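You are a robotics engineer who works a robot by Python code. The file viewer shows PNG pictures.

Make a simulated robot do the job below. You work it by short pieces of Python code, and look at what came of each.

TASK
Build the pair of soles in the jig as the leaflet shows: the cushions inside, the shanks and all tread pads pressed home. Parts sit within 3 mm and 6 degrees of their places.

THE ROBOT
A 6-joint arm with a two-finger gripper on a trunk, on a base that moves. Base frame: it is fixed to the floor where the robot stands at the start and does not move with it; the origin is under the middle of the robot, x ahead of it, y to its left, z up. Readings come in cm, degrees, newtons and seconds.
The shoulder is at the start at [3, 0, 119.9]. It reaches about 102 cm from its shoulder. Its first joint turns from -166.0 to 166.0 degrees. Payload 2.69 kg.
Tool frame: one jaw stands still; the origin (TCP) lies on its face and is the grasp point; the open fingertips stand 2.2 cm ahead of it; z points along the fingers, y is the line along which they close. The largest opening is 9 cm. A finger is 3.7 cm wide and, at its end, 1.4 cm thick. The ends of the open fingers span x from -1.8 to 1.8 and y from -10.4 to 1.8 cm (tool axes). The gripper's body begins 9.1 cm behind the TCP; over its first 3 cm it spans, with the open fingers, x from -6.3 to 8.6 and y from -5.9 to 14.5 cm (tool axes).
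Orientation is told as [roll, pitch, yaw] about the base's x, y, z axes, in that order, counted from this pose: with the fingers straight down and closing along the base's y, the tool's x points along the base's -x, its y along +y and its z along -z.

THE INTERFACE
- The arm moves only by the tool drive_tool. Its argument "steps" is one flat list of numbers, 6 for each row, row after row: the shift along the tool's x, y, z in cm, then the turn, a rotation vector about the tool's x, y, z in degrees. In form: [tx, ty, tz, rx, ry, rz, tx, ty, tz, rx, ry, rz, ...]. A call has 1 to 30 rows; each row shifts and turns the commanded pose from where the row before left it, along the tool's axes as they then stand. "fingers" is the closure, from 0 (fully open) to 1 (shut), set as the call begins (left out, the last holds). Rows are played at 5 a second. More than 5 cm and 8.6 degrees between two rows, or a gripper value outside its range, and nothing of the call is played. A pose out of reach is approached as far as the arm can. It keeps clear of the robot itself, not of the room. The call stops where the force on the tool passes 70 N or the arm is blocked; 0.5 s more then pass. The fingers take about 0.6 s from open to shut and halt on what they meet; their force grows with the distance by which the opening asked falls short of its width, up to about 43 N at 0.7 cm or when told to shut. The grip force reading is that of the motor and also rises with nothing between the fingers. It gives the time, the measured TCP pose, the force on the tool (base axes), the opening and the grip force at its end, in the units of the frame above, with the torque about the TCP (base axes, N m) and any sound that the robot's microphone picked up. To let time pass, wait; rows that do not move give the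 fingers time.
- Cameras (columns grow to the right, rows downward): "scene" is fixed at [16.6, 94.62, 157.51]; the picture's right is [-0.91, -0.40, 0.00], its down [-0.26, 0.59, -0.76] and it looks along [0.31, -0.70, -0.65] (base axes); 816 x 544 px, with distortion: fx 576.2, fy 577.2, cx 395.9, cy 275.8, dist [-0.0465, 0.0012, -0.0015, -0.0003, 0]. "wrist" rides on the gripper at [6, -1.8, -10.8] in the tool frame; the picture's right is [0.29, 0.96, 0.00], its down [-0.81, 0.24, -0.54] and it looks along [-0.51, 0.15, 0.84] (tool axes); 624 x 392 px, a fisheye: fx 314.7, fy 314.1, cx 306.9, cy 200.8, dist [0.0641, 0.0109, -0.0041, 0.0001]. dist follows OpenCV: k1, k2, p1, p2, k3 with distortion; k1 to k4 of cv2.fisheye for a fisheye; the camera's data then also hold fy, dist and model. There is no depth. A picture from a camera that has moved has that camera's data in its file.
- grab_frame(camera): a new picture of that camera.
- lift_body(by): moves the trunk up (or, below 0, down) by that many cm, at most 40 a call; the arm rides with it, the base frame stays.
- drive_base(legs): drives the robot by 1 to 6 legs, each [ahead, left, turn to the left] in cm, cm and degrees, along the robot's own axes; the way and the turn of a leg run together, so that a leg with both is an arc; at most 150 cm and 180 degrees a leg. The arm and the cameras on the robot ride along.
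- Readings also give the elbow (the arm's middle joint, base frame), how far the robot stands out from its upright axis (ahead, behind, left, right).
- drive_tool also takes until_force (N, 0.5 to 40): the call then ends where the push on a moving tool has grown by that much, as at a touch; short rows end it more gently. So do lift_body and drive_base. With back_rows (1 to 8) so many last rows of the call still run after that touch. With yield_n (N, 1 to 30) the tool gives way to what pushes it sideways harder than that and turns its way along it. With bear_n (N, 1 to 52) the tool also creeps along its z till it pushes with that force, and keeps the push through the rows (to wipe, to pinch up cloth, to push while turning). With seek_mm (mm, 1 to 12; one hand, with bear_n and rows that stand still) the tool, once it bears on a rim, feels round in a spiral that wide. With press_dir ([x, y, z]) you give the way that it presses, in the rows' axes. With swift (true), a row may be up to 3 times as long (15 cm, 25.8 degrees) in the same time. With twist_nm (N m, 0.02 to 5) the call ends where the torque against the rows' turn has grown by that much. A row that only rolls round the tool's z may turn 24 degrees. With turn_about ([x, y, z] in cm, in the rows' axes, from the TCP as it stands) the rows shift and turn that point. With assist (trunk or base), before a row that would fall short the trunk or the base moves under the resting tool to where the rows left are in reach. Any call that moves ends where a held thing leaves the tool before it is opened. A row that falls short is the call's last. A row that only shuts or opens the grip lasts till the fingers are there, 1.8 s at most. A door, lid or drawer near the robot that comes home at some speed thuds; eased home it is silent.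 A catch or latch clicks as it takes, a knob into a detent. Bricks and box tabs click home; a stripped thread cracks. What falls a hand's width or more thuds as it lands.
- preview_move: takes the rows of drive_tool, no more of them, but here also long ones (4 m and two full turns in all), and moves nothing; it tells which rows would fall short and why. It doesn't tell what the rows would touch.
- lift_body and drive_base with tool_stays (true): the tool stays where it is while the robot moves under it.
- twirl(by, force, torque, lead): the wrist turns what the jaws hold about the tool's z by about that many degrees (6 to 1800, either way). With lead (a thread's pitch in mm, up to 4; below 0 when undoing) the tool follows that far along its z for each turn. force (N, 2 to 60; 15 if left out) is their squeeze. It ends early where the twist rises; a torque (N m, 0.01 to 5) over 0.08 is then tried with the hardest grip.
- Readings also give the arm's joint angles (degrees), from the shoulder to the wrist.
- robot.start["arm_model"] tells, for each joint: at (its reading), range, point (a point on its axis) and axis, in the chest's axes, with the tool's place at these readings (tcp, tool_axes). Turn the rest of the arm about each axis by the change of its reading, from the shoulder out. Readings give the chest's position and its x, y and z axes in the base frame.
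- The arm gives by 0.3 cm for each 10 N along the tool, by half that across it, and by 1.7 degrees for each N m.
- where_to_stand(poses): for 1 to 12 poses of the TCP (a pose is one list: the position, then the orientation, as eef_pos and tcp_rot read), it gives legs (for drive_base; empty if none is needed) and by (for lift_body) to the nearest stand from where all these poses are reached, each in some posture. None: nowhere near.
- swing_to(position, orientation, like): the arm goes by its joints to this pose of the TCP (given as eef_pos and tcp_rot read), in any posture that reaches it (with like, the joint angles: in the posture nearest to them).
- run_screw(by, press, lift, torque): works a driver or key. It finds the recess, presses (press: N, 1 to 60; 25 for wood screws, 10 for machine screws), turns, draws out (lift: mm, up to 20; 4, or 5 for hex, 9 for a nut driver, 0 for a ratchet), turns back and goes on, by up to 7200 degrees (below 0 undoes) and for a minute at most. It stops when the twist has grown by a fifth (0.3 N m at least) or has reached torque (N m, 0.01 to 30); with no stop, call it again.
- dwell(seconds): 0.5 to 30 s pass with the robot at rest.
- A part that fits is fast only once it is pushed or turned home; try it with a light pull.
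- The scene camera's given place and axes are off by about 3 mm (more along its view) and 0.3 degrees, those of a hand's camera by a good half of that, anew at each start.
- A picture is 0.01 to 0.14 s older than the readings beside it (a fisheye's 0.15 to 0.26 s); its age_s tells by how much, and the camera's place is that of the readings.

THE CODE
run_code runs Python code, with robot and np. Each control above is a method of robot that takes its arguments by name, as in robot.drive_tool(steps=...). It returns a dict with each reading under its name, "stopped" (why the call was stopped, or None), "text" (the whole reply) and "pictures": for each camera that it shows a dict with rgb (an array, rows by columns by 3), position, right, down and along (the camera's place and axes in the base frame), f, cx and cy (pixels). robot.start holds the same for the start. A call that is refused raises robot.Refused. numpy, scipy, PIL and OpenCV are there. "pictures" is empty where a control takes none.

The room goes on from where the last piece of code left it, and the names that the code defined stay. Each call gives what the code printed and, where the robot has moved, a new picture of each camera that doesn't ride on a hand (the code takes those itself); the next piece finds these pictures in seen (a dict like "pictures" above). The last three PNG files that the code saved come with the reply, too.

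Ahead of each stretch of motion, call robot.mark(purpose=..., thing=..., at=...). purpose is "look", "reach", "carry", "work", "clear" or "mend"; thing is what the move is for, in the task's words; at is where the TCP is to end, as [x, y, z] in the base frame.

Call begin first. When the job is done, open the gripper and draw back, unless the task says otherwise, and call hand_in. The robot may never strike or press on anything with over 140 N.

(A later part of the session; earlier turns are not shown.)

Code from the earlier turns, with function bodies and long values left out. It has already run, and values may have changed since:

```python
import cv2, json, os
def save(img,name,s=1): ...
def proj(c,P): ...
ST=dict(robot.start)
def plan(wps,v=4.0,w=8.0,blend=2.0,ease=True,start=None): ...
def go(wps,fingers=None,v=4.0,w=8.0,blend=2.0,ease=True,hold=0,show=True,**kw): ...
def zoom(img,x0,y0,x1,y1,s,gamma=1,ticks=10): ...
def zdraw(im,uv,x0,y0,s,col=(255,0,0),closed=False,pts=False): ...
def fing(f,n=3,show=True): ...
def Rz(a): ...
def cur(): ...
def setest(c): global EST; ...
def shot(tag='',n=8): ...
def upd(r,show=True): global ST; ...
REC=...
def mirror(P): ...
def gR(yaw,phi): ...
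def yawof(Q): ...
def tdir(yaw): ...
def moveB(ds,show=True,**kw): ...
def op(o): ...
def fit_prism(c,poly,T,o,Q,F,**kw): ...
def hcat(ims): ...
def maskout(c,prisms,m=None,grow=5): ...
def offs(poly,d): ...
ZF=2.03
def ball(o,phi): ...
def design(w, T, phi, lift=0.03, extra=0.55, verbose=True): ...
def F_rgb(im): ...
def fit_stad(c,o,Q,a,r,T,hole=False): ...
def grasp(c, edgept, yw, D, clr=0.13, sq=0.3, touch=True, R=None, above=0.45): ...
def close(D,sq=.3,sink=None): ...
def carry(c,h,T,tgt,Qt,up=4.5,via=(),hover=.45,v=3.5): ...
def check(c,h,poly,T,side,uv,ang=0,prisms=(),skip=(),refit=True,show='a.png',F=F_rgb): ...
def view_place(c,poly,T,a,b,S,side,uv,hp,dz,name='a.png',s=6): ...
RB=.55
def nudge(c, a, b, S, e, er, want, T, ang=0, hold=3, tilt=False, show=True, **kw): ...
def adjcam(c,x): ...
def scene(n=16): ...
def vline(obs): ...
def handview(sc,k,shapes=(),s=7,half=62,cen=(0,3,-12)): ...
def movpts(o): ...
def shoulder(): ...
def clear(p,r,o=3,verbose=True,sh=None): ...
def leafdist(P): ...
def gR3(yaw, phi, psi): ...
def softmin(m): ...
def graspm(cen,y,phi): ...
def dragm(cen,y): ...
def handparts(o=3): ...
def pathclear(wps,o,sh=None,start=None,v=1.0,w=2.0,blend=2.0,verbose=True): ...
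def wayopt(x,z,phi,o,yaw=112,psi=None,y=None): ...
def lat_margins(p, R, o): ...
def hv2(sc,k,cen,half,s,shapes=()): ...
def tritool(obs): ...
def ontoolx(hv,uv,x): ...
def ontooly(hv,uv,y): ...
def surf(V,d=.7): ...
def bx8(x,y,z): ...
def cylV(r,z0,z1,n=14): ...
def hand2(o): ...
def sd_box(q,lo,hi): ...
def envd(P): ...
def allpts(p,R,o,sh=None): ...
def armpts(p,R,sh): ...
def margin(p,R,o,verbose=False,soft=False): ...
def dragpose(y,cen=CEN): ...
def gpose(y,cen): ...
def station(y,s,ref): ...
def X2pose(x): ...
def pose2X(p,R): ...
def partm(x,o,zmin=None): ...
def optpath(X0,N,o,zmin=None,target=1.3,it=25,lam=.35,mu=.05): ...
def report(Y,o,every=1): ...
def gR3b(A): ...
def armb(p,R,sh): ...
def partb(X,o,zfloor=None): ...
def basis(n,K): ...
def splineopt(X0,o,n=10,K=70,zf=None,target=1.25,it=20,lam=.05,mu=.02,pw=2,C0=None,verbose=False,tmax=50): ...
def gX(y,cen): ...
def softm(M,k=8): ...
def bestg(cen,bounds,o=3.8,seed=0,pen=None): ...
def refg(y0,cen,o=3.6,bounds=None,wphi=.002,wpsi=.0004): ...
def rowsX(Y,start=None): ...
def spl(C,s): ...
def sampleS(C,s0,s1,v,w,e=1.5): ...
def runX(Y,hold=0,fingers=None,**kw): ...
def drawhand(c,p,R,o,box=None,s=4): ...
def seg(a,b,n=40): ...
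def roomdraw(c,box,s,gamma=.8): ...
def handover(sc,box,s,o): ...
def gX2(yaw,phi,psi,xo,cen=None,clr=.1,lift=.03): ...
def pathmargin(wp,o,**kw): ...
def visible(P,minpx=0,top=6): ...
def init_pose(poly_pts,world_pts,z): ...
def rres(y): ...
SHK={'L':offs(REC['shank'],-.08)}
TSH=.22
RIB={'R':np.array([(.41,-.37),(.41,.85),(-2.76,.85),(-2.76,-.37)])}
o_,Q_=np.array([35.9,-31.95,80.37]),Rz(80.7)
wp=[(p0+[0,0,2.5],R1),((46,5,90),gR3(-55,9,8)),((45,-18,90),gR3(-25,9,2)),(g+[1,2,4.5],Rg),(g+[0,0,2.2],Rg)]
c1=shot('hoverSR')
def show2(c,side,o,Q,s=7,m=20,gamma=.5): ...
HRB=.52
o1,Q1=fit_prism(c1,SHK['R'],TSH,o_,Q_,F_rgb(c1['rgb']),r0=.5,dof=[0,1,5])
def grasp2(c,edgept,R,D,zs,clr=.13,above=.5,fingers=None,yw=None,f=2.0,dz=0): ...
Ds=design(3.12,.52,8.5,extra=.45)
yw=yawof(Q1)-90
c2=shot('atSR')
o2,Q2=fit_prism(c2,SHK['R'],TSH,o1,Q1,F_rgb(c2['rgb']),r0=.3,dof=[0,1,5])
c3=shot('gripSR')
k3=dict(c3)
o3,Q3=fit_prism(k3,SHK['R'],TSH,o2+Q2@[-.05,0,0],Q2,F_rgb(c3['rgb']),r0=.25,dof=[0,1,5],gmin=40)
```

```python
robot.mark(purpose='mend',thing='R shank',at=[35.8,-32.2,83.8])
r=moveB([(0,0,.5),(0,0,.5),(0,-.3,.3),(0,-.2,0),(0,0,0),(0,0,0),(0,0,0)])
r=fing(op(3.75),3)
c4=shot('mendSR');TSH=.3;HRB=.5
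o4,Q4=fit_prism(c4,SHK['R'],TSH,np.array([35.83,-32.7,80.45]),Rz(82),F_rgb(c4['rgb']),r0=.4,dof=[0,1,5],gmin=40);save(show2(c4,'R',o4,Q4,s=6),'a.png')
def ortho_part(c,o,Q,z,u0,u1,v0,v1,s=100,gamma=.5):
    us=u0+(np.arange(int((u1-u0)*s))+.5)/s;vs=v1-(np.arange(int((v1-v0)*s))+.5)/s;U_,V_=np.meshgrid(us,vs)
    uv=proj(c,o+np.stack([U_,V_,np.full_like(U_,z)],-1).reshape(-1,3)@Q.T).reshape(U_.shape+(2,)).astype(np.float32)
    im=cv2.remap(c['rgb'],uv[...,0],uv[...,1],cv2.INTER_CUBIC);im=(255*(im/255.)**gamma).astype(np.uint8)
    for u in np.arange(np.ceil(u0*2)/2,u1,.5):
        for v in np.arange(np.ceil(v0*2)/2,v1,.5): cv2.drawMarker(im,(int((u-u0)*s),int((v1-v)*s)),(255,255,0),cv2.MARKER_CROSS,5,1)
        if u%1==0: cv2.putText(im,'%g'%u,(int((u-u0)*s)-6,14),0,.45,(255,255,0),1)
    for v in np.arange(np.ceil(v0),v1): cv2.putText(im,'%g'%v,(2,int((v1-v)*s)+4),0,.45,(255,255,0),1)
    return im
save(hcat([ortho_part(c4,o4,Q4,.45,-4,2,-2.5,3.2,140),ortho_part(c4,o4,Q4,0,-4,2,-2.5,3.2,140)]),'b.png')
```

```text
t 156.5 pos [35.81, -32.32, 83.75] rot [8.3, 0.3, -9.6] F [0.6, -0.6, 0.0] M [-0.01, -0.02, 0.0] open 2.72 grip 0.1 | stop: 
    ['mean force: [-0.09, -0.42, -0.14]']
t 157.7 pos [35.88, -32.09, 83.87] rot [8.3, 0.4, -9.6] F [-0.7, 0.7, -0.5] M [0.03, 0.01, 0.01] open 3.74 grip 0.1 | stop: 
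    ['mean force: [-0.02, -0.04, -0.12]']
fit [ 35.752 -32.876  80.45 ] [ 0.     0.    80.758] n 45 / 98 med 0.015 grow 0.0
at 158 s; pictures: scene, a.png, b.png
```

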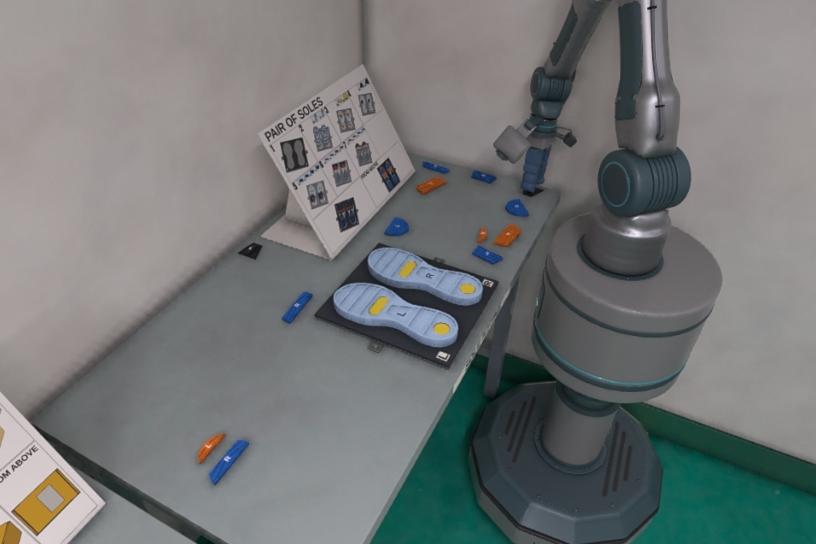

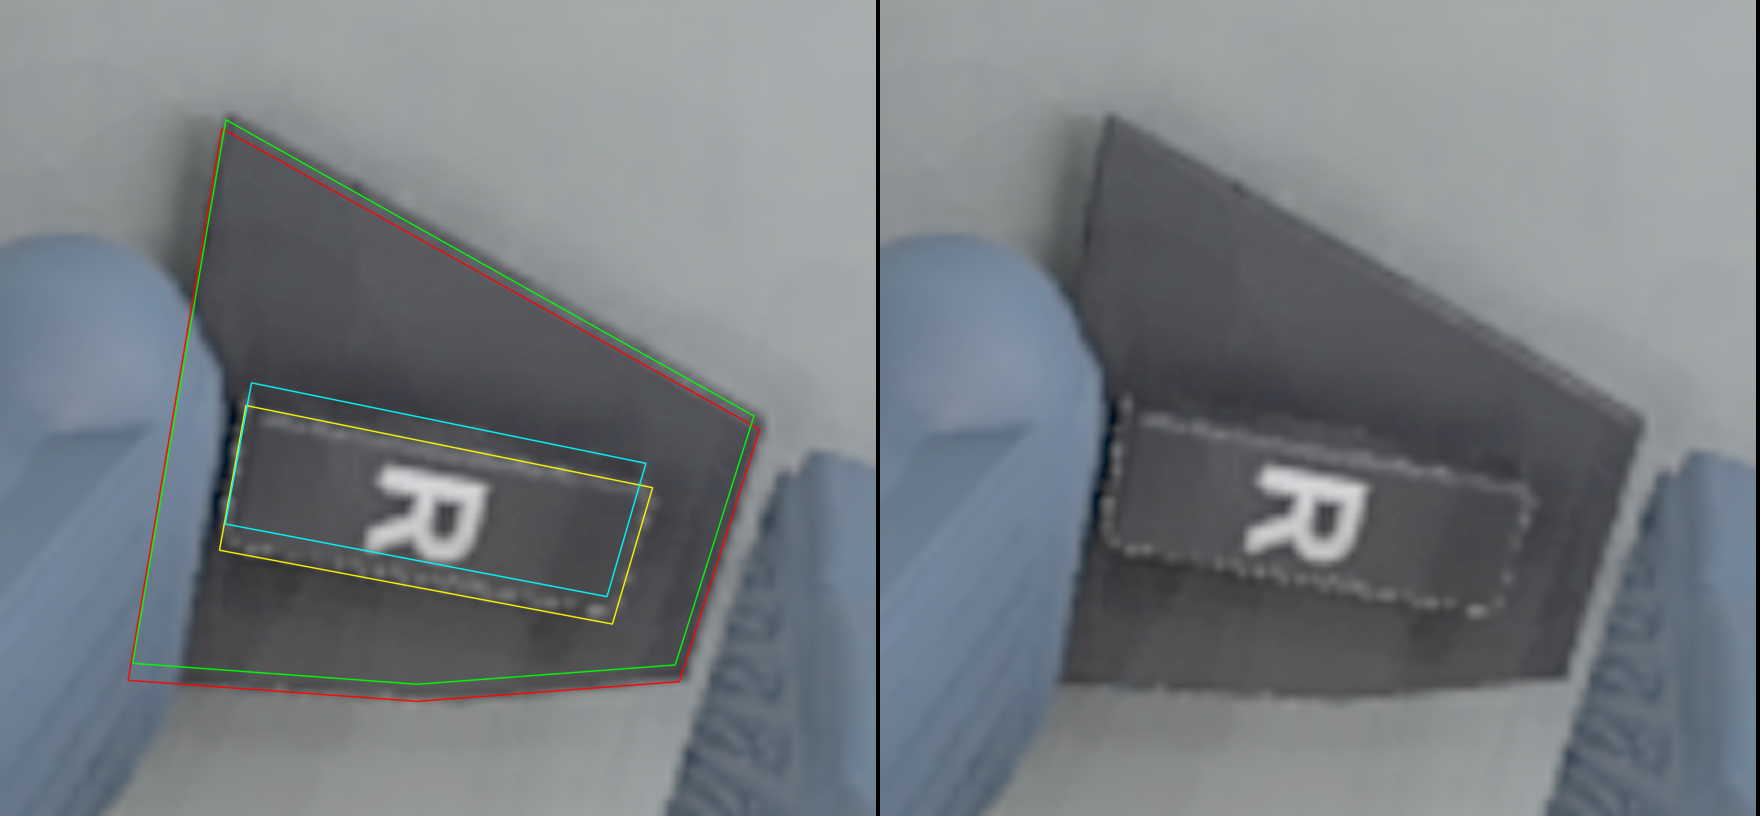

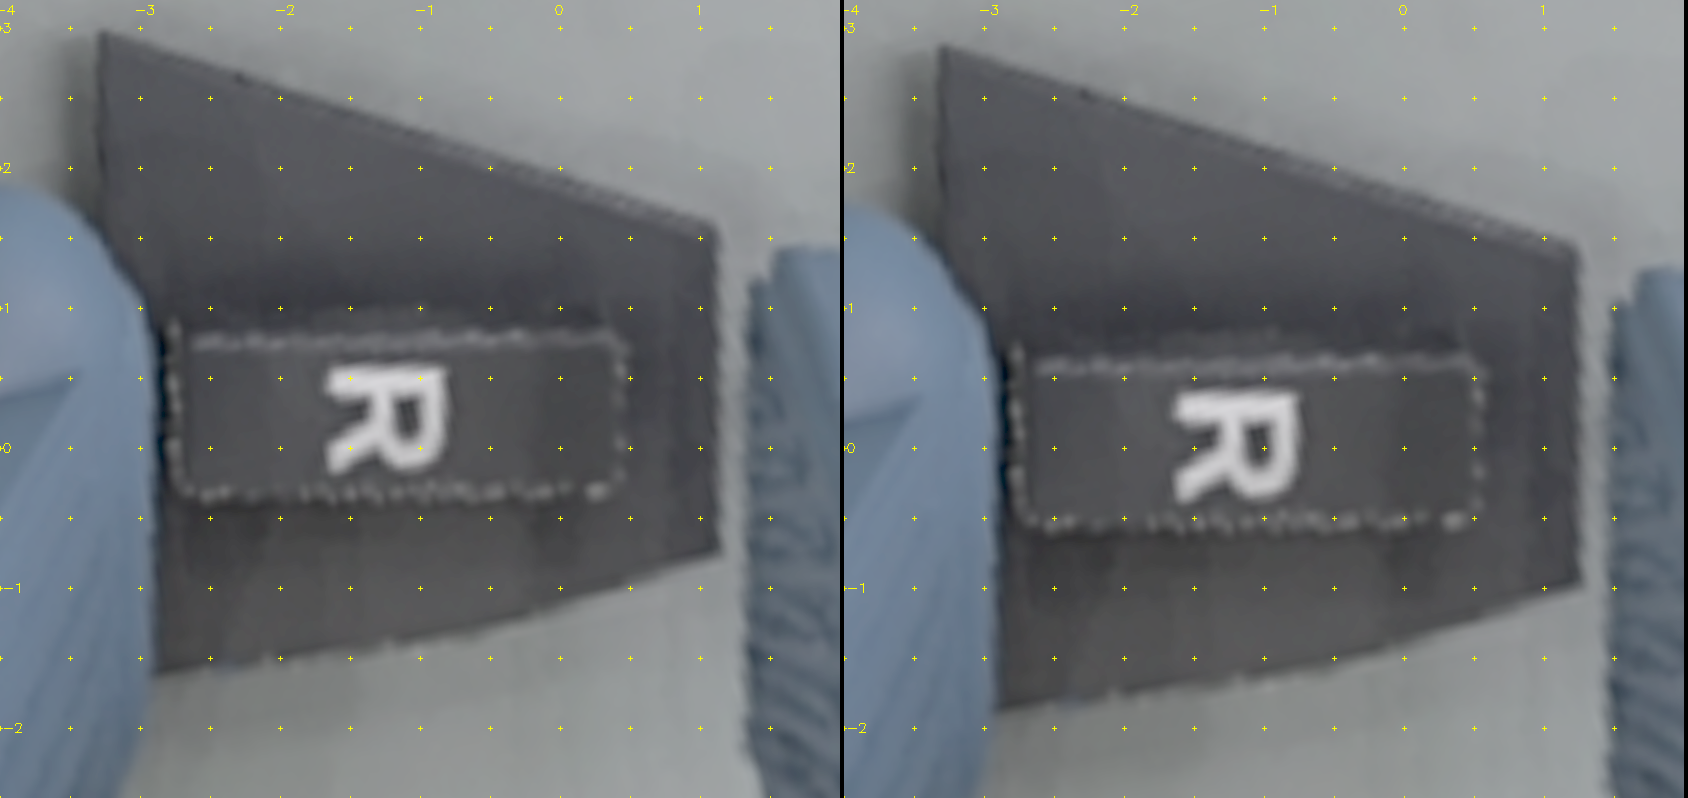

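```python
RIB={'R':np.array([(.49,-.38),(.49,.82),(-2.82,.82),(-2.82,-.38)])};RIB['L']=mirror(RIB['R'])
SHK={'L':offs(REC['shank'],-.07)};SHK['R']=mirror(SHK['L'])
Ds=design(3.3,.5,6.5,extra=.45);yw=yawof(Q4)-90
robot.mark(purpose='reach',thing='R shank',at=[35.6,-32.5,82.5])
g=o4+Q4@[.49,.22,0]+tdir(yw)*(.10-Ds['hf']);R=gR(yw,6.5);setest(c4);print(g,c4['p'])
rows=plan([([g[0],g[1],83.2],R)],v=1.0,ease=False);rows=np.vstack([rows,np.tile(np.r_[R.T@[0,0,-.15],0,0,0],(7,1))])
r=upd(robot.drive_tool(steps=[float(x) for x in rows.ravel()],until_force=2.5))
c5=shot('atSR2');o5,Q5_=fit_prism(c5,SHK['R'],TSH,o4,Q4,F_rgb(c5['rgb']),r0=.3,dof=[0,1,5],gmin=40);save(show2(c5,'R',o5,Q5_,s=6),'a.png')
print(((o5+np.c_[RIB['R'],np.full(4,HRB)]@Q5_.T-c5['p'])@c5['R']).round(2))
```

```text
{'w': 3.3, 'T': 0.5, 'phi': 6.5, 'o': 3.26, 'pre': 3.71, 'H': 2.08, 'Hpre': 2.13, 'hf': 0.18, 'tip': 0.06, 'ballb': 0.03}
[ 35.601 -32.436  80.45 ] [ 35.797 -32.131  83.86 ]
t 159.7 pos [35.6, -32.57, 82.58] rot [6.8, -0.1, -9.1] F [1.6, 0.0, 0.8] M [0.0, -0.02, -0.01] open 3.74 grip 0.1 | stop: stopped in row 7: the force on the tool changed by as much as was aske
fit [ 35.724 -32.87   80.45 ] [ 0.     0.    80.562] n 103 / 178 med 0.026 grow 0.0
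[[-0.63 -0.05  1.6 ]
 [ 0.57 -0.04  1.6 ]
 [ 0.58 -3.33  1.21]
 [-0.62 -3.33  1.21]]
at 160 s; pictures: scene, a.png
```

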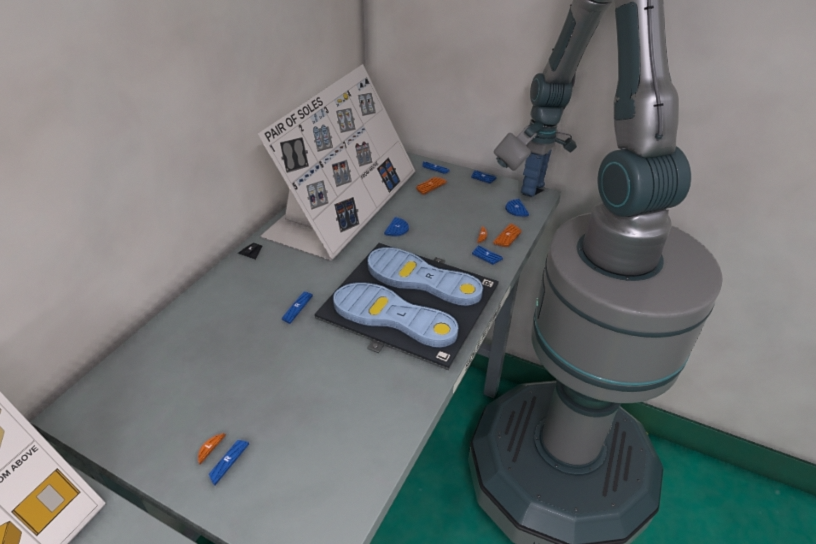

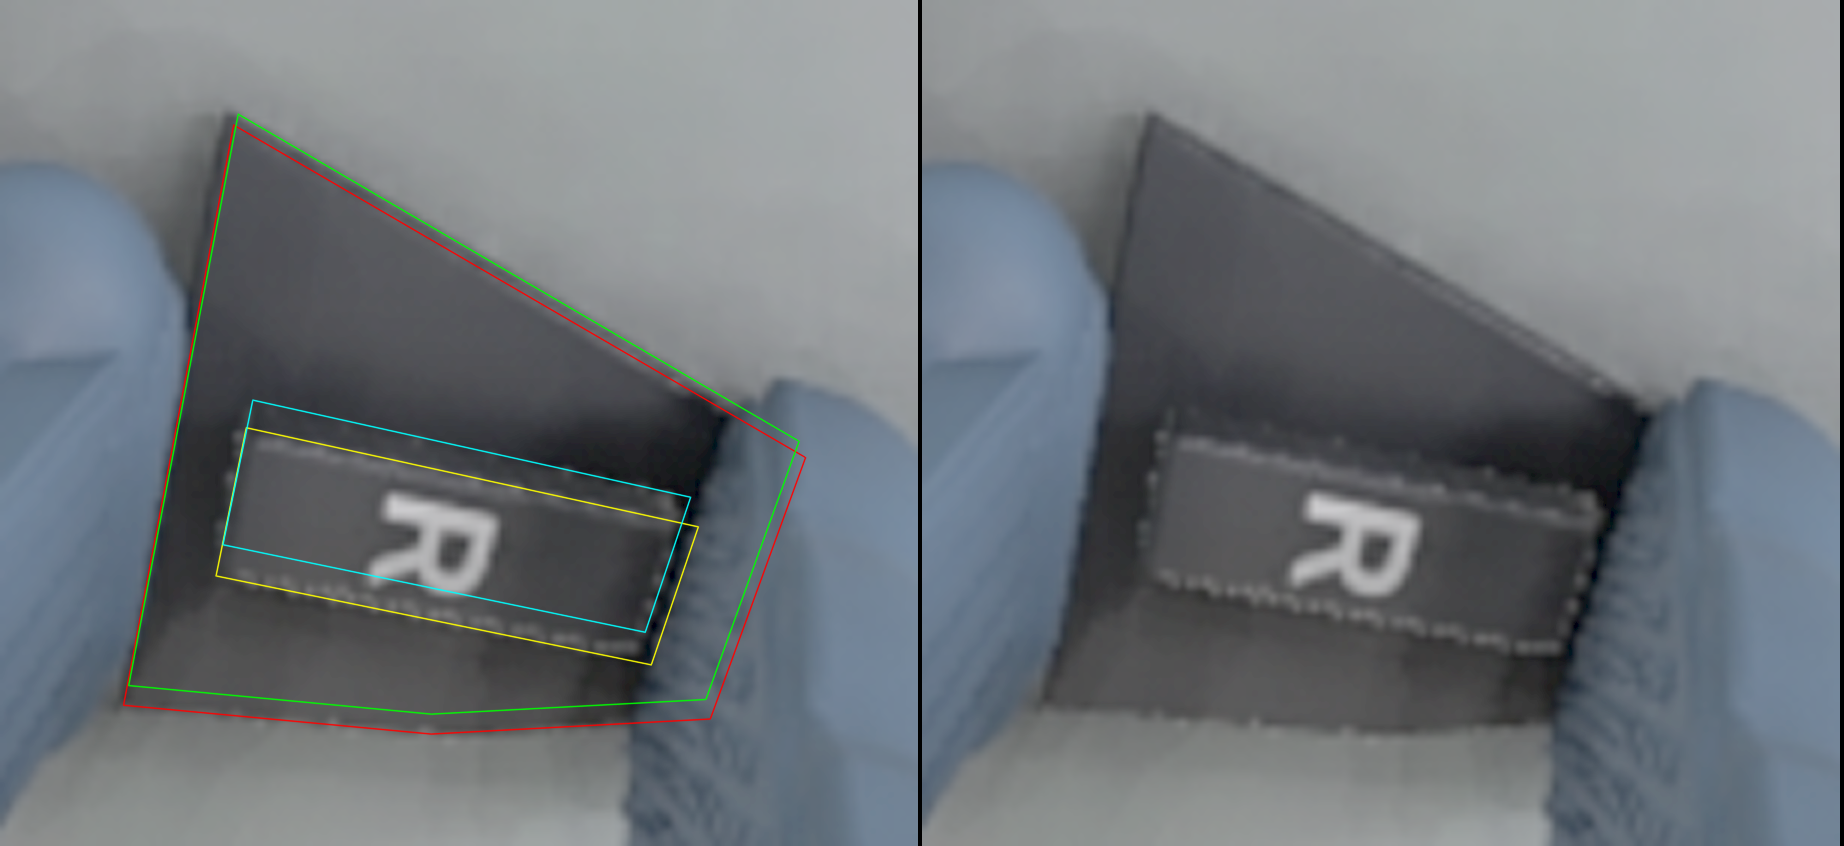

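```python
r=moveB([(0,0,-.08),(0,0,-.04),(0,0,0),(0,0,0),(0,0,0)],fingers=op(3.02))
c6=shot('gripSR2');o6,Q6=fit_prism(c6,SHK['R'],TSH,o5,Q5_,F_rgb(c6['rgb']),r0=.2,dof=[0,1,5],gmin=40);save(show2(c6,'R',o6,Q6,s=6),'a.png')
print(((o6+np.c_[RIB['R'],np.full(4,HRB)]@Q6.T-c6['p'])@c6['R']).round(2))
```

```text
t 161.1 pos [35.56, -32.58, 82.61] rot [6.2, -0.4, -9.2] F [-0.9, -0.2, 3.2] M [-0.07, 0.03, 0.02] open 3.02 grip 0.1 | stop: 
    ['mean force: [-1.09, 0.06, 3.49]']
fit [ 35.775 -32.819  80.45 ] [ 0.     0.    80.458] n 92 / 178 med 0.026 grow 0.0
[[-0.64  0.07  1.64]
 [ 0.56  0.08  1.64]
 [ 0.58 -3.21  1.28]
 [-0.62 -3.22  1.29]]
at 161 s; pictures: scene, a.png
```

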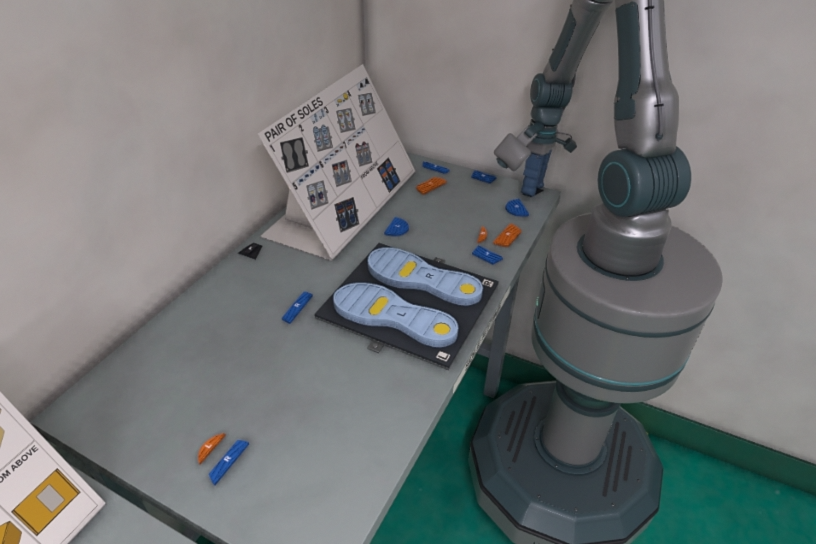

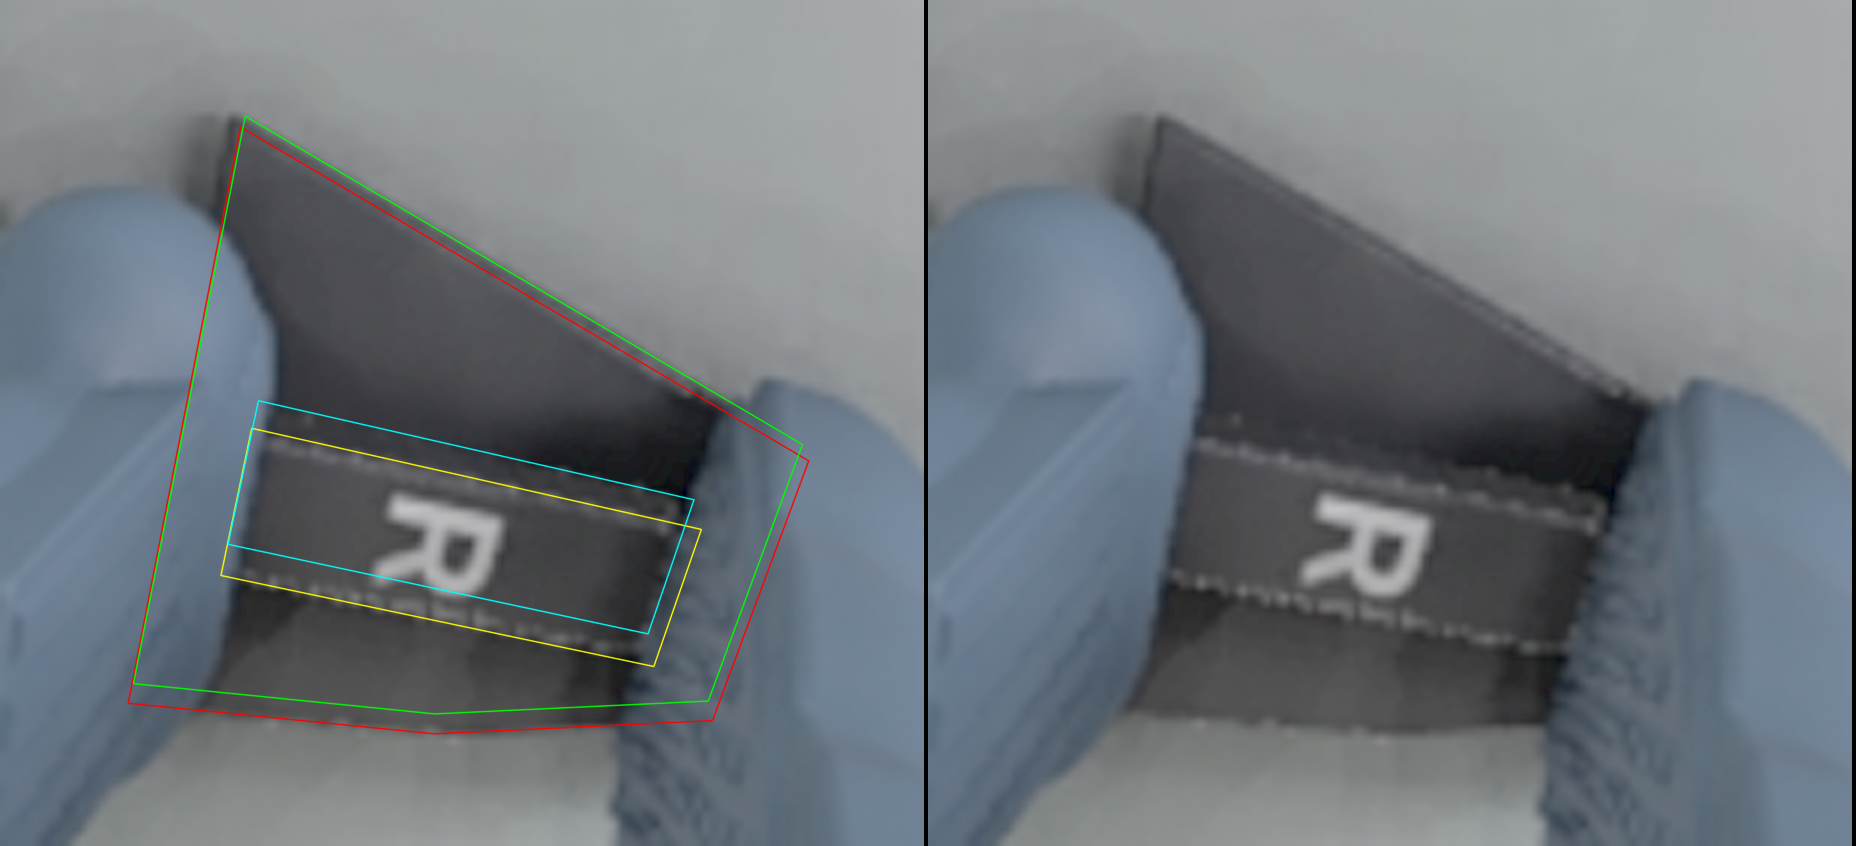

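```python
def meanFM(n=8):
    F_=[];M_=[]
    for i in range(n):
        r=upd(robot.drive_tool(steps=[0.]*6),False);F_.append(r['wrist_force']);M_.append(r['moment'])
    return np.mean(F_,0),np.mean(M_,0)
F_,M_=meanFM(6);print(F_,M_,ST['eef_pos'],ST['tcp_rot'],ST['opening'],ST['grip_force'])
# the moving fingertip's outline from the stored pictures
ims=[zoom(k_['rgb'],150,85,270,215,6,.6,10) for k_ in (c5,c6)];save(hcat(ims),'a.png')
for k_ in (c1,c2,c4,c5,c6):
    o_,Q_=fit_prism(k_,SHK['R'],TSH,*( (o1,Q1) if k_ is c1 else (o2+Q2@[-.17,0,0],Q2) if k_ is c2 else (o4,Q4)),F_rgb(k_['rgb']),r0=.2,dof=[0,1,2,5],gmin=30)
```

```text
[-1.083 -0.017  3.367] [-0.102  0.035 -0.005] [35.57, -32.58, 82.61] [6.2, -0.4, -9.2] 3.02 0.0
fit [ 35.891 -32.043  80.49 ] [ 0.     0.    80.398] n 44 / 98 med 0.012 grow -0.0
fit [ 35.814 -32.146  80.63 ] [ 0.     0.    80.498] n 88 / 150 med 0.034 grow -0.0
fit [ 35.014 -32.647  81.684] [ 0.     0.    81.801] n 46 / 98 med 0.007 grow -0.0
fit [ 35.612 -32.96   80.677] [ 0.     0.    79.973] n 104 / 178 med 0.03 grow -0.0
fit [ 35.675 -32.931  80.668] [ 0.     0.    79.539] n 95 / 178 med 0.027 grow -0.0
at 163 s; pictures: scene, a.png
```

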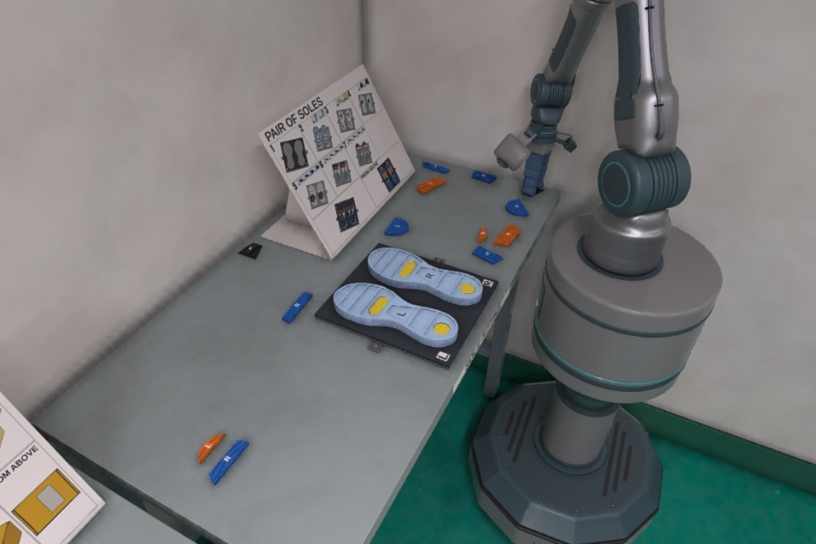

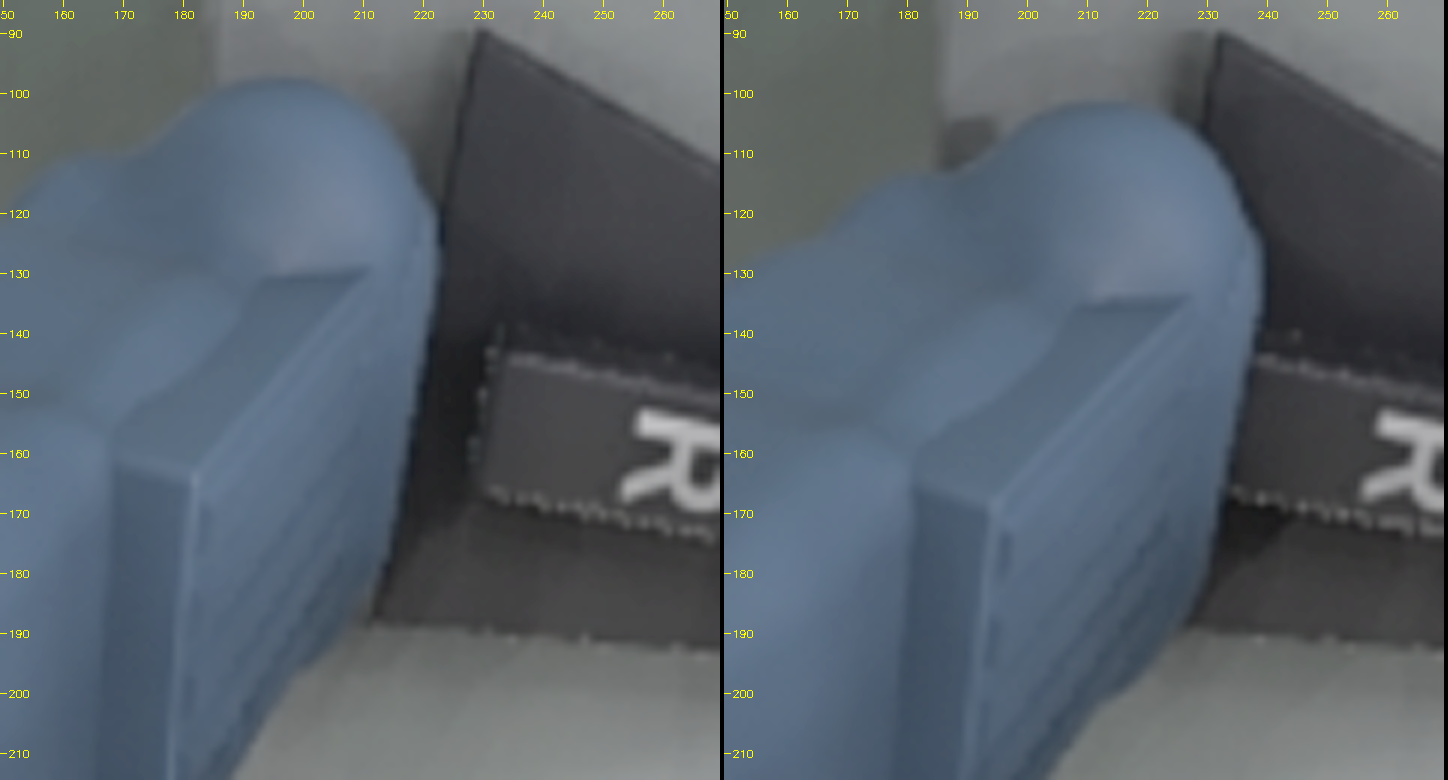

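```python
setest(c6);p,R=cur();R2_=gR(-9.3,8.0);tip=p+R@[0,0,ZF];p2=tip-R2_@[0,0,ZF]+[0,0,-.03]
rows=np.vstack([plan([(p2,R2_)],v=1,ease=False),np.zeros((4,6))])
r=upd(robot.drive_tool(steps=[float(x) for x in rows.ravel()],fingers=op(3.45)))
F_,M_=meanFM(4);print(F_,M_,'lever y',100*(M_[0]-.02*F_[1])/F_[2])
c7=shot('atSR3');o7,Q7=fit_prism(c7,SHK['R'],TSH,o6,Q6,F_rgb(c7['rgb']),r0=.2,dof=[0,1,5],gmin=40);save(show2(c7,'R',o7,Q7,s=6),'a.png')
X=pose2X(c7['p'],c7['R']);print(X,'ball bottom',X[2]-ball(ST['opening'],X[4])[1]-RB,'fixed',X[2]-ZF*np.cos(np.radians(X[4])))
```

```text
t 164.0 pos [35.65, -32.55, 82.67] rot [8.1, 0.0, -9.3] F [-1.0, 2.2, 6.4] M [-0.18, 0.08, -0.01] open 3.38 grip 0.0 | stop: 
    ['mean force: [-0.27, 2.12, 8.2]']
[-0.825  1.825  7.075] [-0.208  0.055 -0.013] lever y -3.4487632508833923
fit [ 35.732 -33.166  80.45 ] [ 0.     0.    79.981] n 73 / 138 med 0.027 grow 0.0
[ 35.59  -32.568  82.62   -9.315   8.076   0.013] ball bottom 80.44510326581656 fixed 80.60986631782882
at 165 s; pictures: scene, a.png
```

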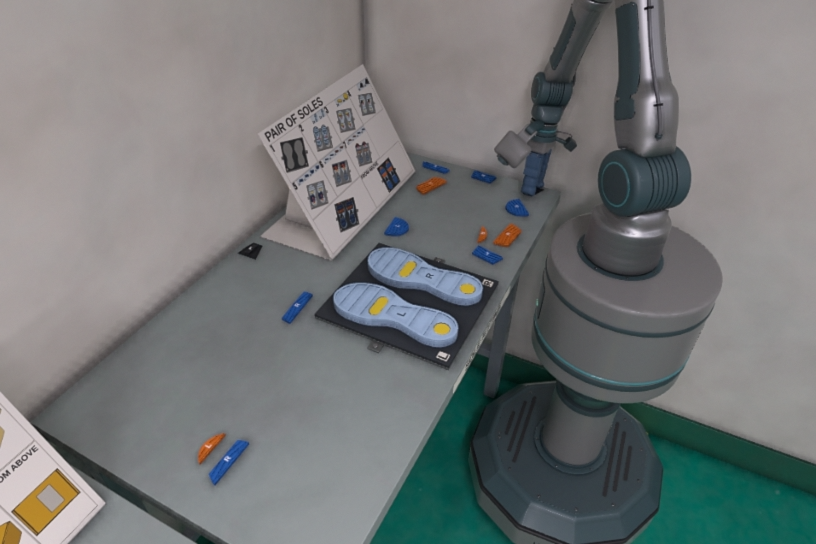

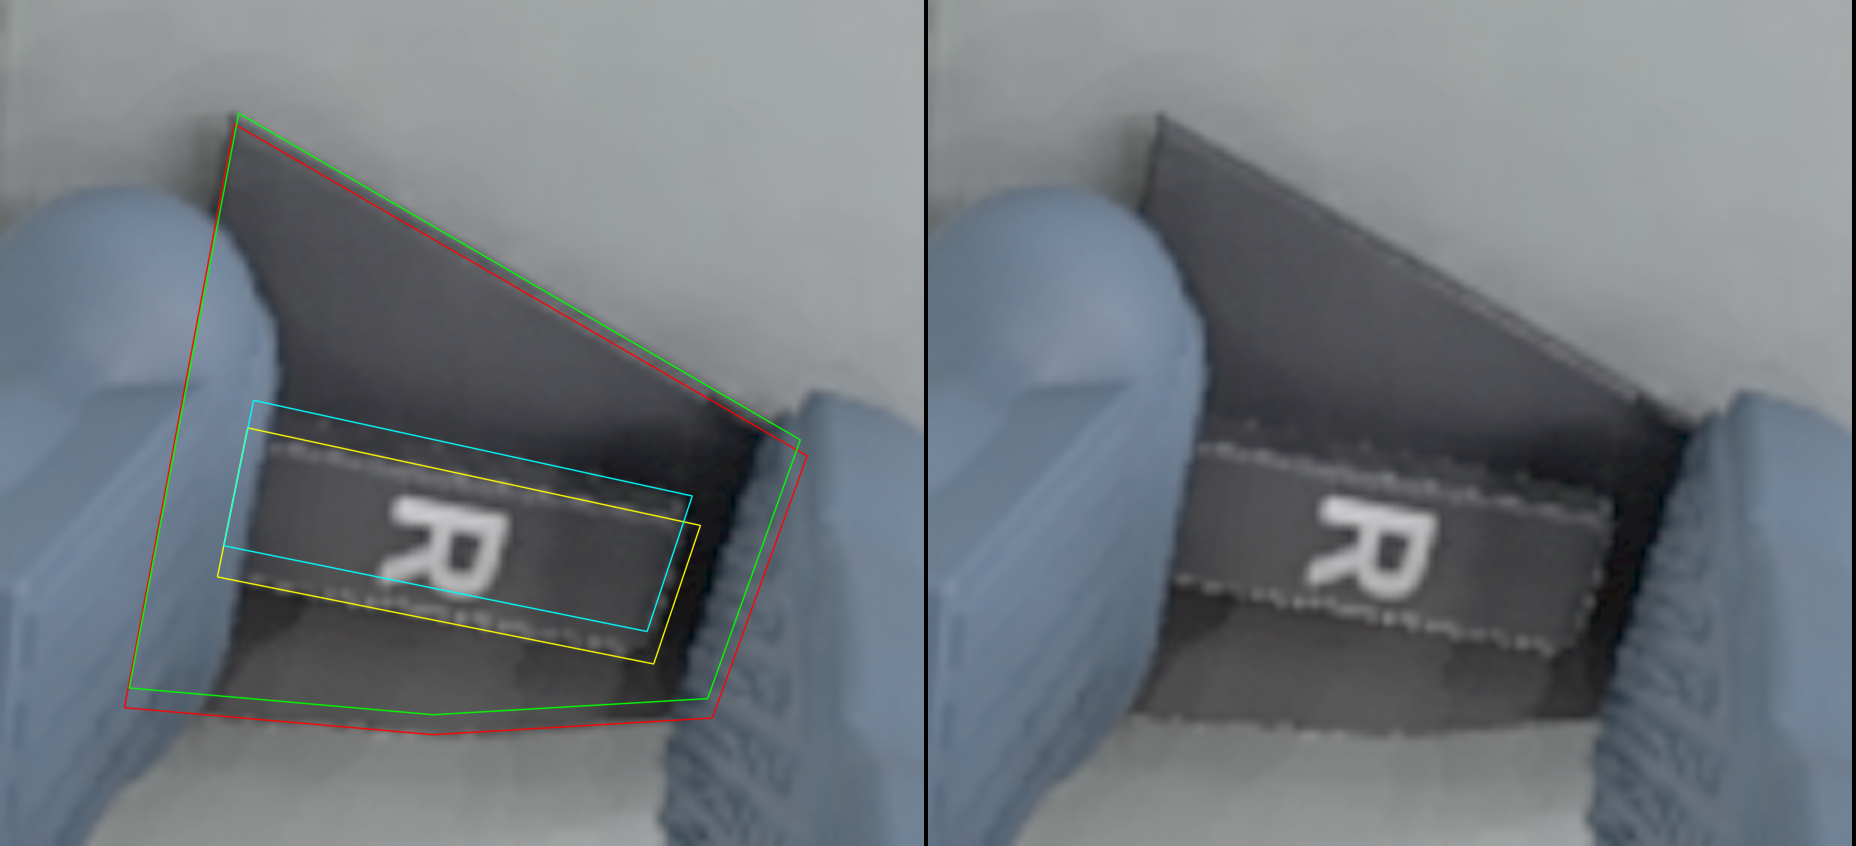

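```python
r=fing(op(2.82),5)
F_,M_=meanFM(3);print(F_,M_,'lever y',100*(M_[0]-.02*F_[1])/F_[2])
c8=shot('gripSR3');o8,Q8_=fit_prism(c8,SHK['R'],TSH,o7+Q7@[.35,0,0],Q7,F_rgb(c8['rgb']),r0=.3,dof=[0,1,5],gmin=40);save(show2(c8,'R',o8,Q8_,s=6),'a.png')
X=pose2X(c8['p'],c8['R']);print(X,'ball bottom',X[2]-ball(ST['opening'],X[4])[1]-RB,'fixed',X[2]-ZF*np.cos(np.radians(X[4])))
```

```text
t 166.6 pos [35.76, -32.77, 82.75] rot [7.8, -0.2, -9.4] F [-0.6, -0.4, 11.2] M [-0.38, 0.13, -0.05] open 2.87 grip 0.7 | stop: 
    ['mean force: [-0.01, 0.22, 9.4]']
[-0.633  0.367 10.833] [-0.36  0.08 -0.04] lever y -3.3907692307692314
fit [ 35.911 -33.051  80.45 ] [ 0.     0.    79.145] n 29 / 98 med 0.014 grow 0.0
[ 35.687 -32.717  82.738  -9.368   7.711   0.076] ball bottom 80.71402484241496 fixed 80.72677680026902
at 168 s; pictures: scene, a.png
```

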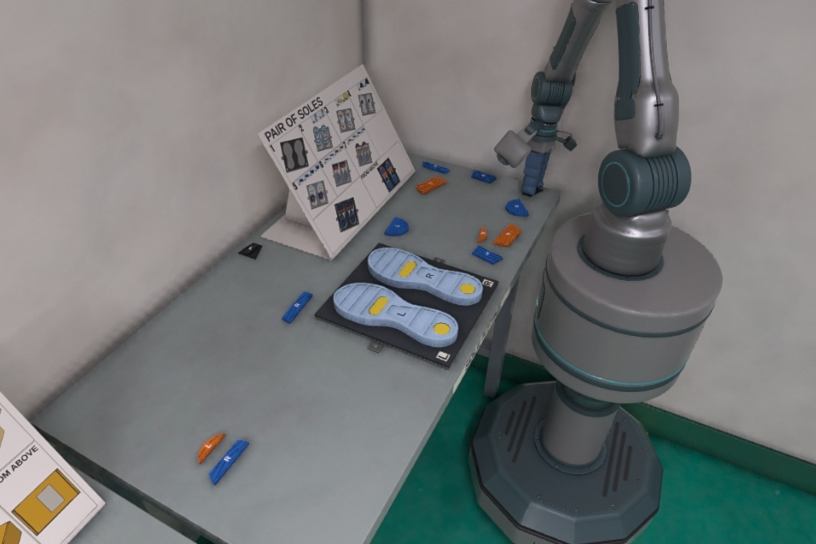

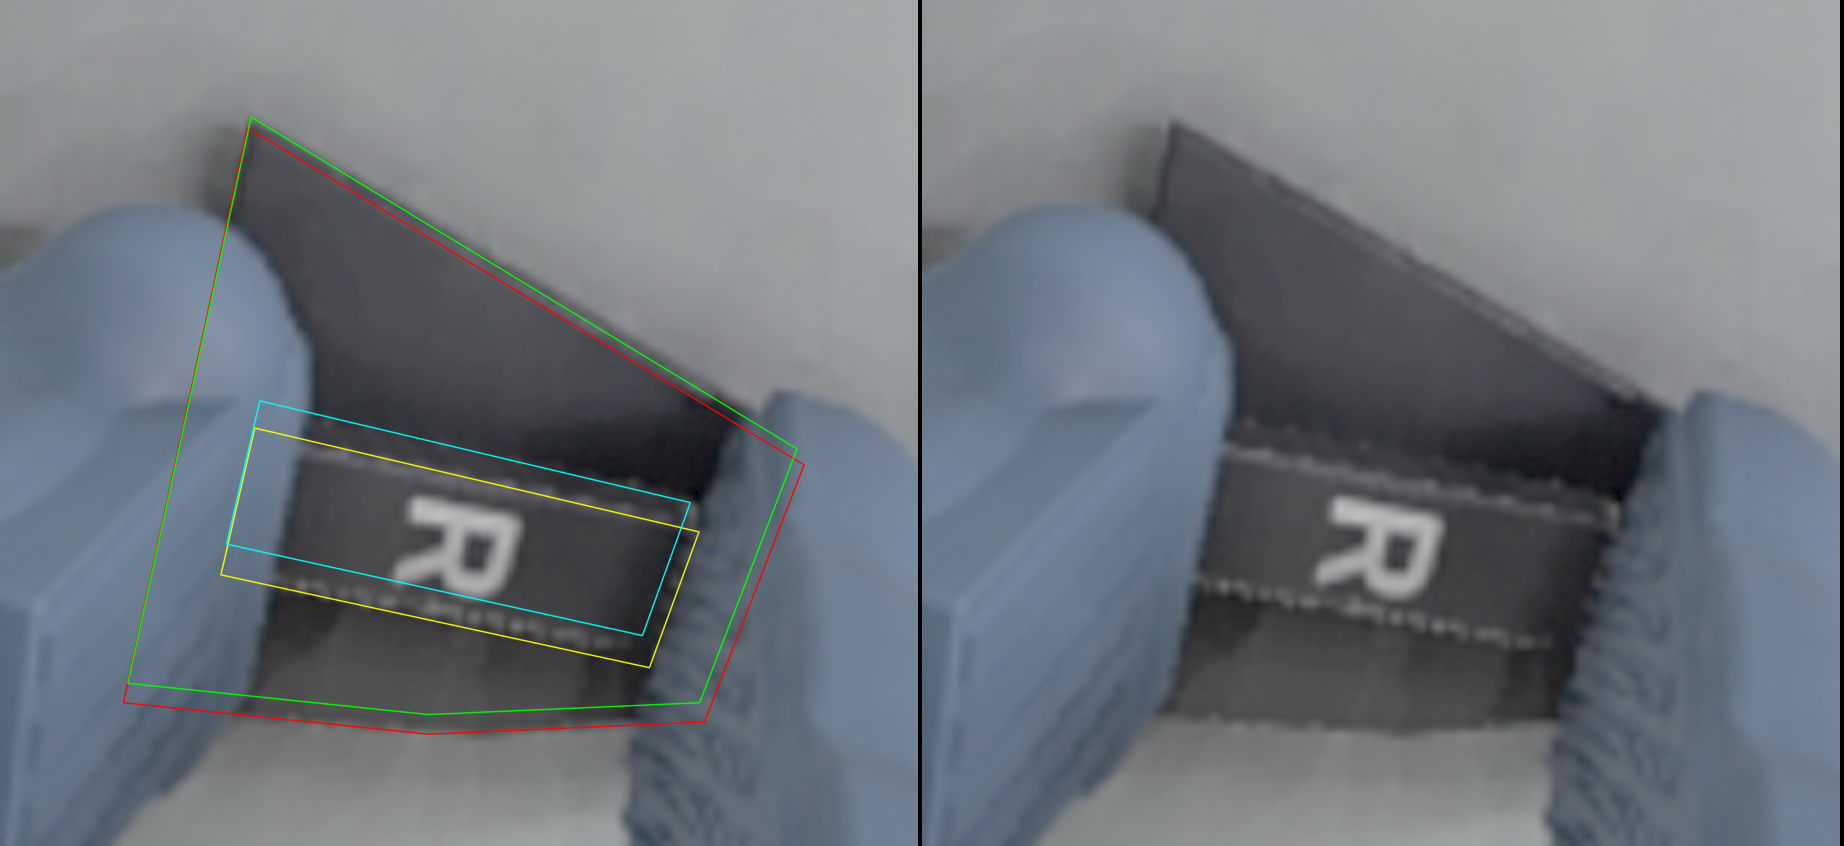

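```python
robot.mark(purpose='mend',thing='R shank',at=[35.8,-31.7,82.35])
setest(c8);p,R=cur();R2_=gR(-9.8,2.3)
r=go([(p+[0,0,.7],R),(np.array([35.85,-31.75,83.3]),R2_)],v=1,blend=.3,hold=1)
r=fing(op(4.35),3)
c9=shot('mendSR2');o9,Q9=fit_prism(c9,SHK['R'],TSH,np.array([35.85,-33.05,80.55]),Rz(80),F_rgb(c9['rgb']),r0=.35,dof=[0,1,5],gmin=30);save(show2(c9,'R',o9,Q9,s=6),'a.png')
print(pose2X(c9['p'],c9['R']))
```

```text
t 169.0 pos [35.9, -31.63, 82.91] rot [2.8, 0.1, -9.5] F [-0.3, -0.3, -0.7] M [0.0, 0.04, 0.0] open 2.85 grip 0.0 | stop: 
t 170.2 pos [35.86, -31.66, 82.89] rot [2.9, 0.2, -9.6] F [0.1, -0.2, 0.3] M [-0.03, 0.0, 0.02] open 4.35 grip 0.1 | stop: 
    ['mean force: [-0.05, -0.3, -0.04]']
fit [ 35.789 -32.775  80.55 ] [ 0.     0.    80.298] n 152 / 178 med 0.025 grow 0.0
[ 35.783 -31.586  82.913  -9.593   2.801  -0.215]
at 170 s; pictures: scene, a.png
```

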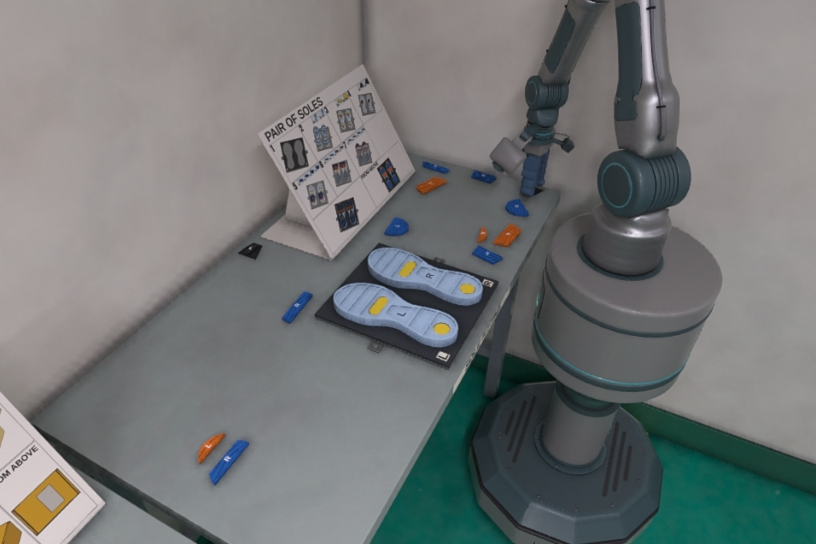

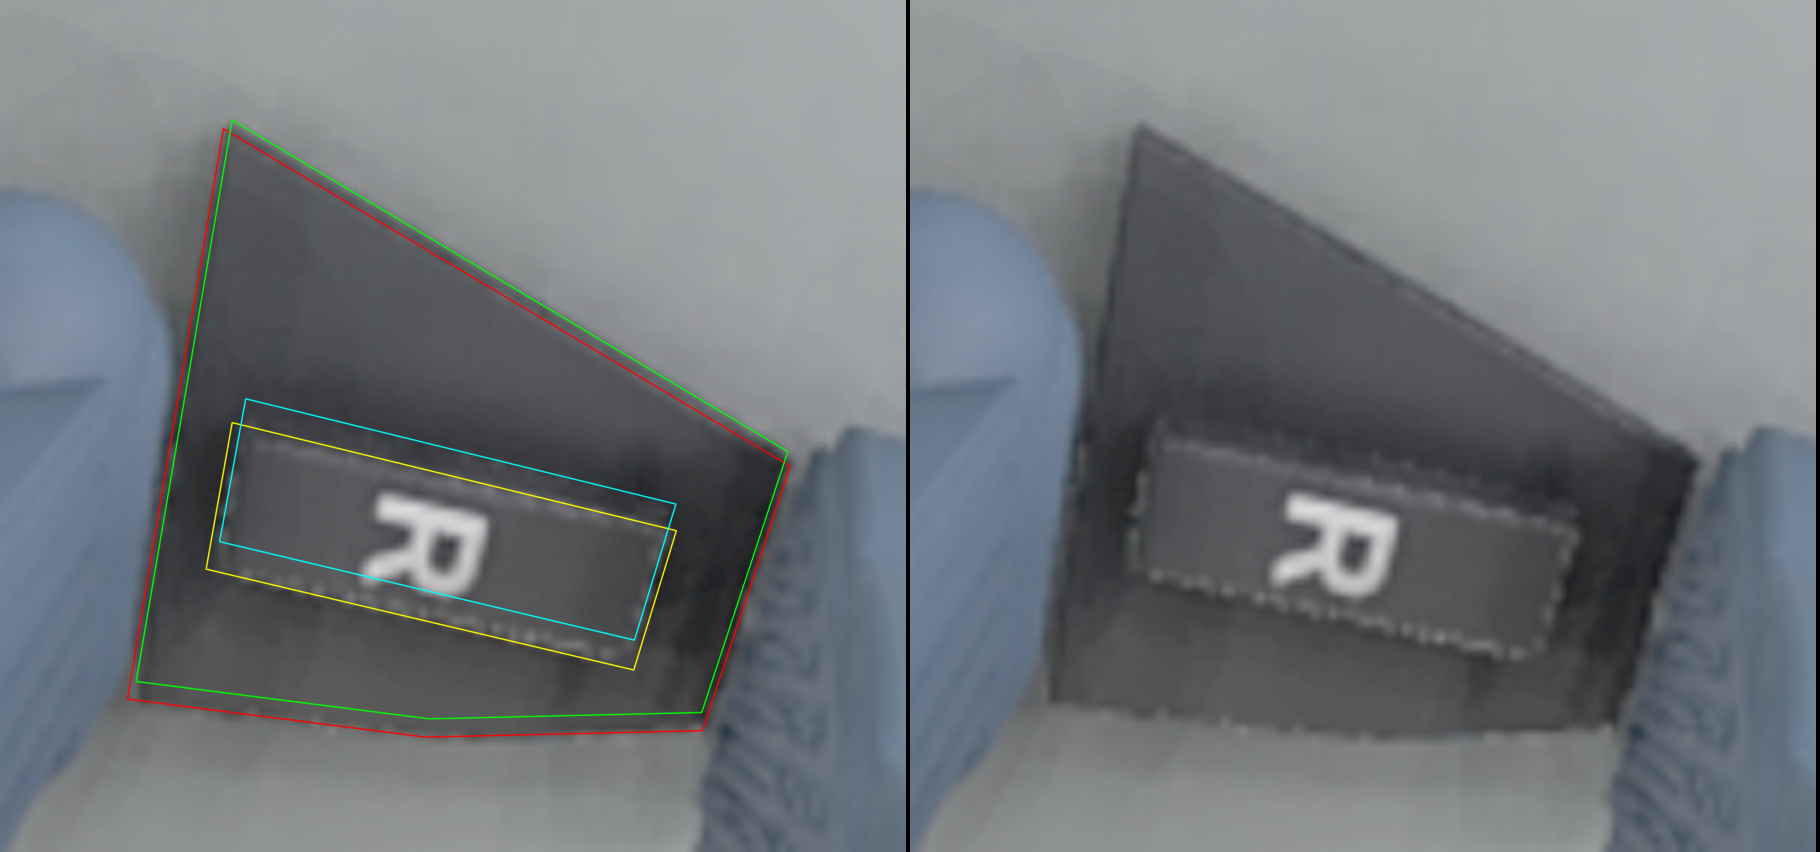

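```python
SHK={'L':offs(REC['shank'],-.09)};SHK['R']=mirror(SHK['L'])
RIB={'R':np.array([(.45,-.38),(.45,.82),(-2.72,.82),(-2.72,-.38)])};RIB['L']=mirror(RIB['R'])
o9,Q9=fit_prism(c9,SHK['R'],TSH,o9,Q9,F_rgb(c9['rgb']),r0=.15,dof=[0,1,5],gmin=30)
setest(c9);p,R=cur();R2_=gR(yawof(Q9)-90,2.5);tip=o9+Q9@[1.21+.13,.22,0];print('tip now',Q9.T@(p+R@[0,0,ZF]-o9))
p2=np.r_[tip[:2],80.85]-R2_@[0,0,ZF]
rows=plan([(p2,R2_)],v=1.0,ease=False);rows=np.vstack([rows,np.tile(np.r_[R2_.T@[0,0,-.15],0,0,0],(7,1))])
r=upd(robot.drive_tool(steps=[float(x) for x in rows.ravel()],until_force=2.5))
c10=shot('atSR4');o10,Q10_=fit_prism(c10,SHK['R'],TSH,o9,Q9,F_rgb(c10['rgb']),r0=.2,dof=[0,1,5],gmin=30);save(show2(c10,'R',o10,Q10_,s=6),'a.png')
def tips(c):
    X=pose2X(c['p'],c['R']);print(X.round(2),'ball bottom',round(X[2]-ball(ST['opening'],X[4])[1]-RB,2),'fixed',round(X[2]-ZF*np.cos(np.radians(X[4])),2))
tips(c10);print('tip',Q10_.T@(c10['p']+c10['R']@[0,0,ZF]-o10))
```

```text
fit [ 35.777 -32.785  80.55 ] [ 0.     0.    80.233] n 156 / 178 med 0.038 grow 0.0
tip now [1.282 0.205 0.335]
t 172.3 pos [35.77, -31.63, 82.16] rot [2.9, 0.1, -9.6] F [-0.4, 0.4, 0.3] M [-0.02, -0.03, -0.04] open 4.35 grip 0.1 | stop: stopped in row 8: the force on the tool changed by as much as was aske
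fit [ 35.693 -32.812  80.55 ] [ 0.     0.    80.407] n 119 / 178 med 0.024 grow 0.0
[ 35.69 -31.6   82.15  -9.61   2.87  -0.21] ball bottom 80.23 fixed 80.12
tip [ 1.294  0.209 -0.431]
at 172 s; pictures: scene, a.png
```

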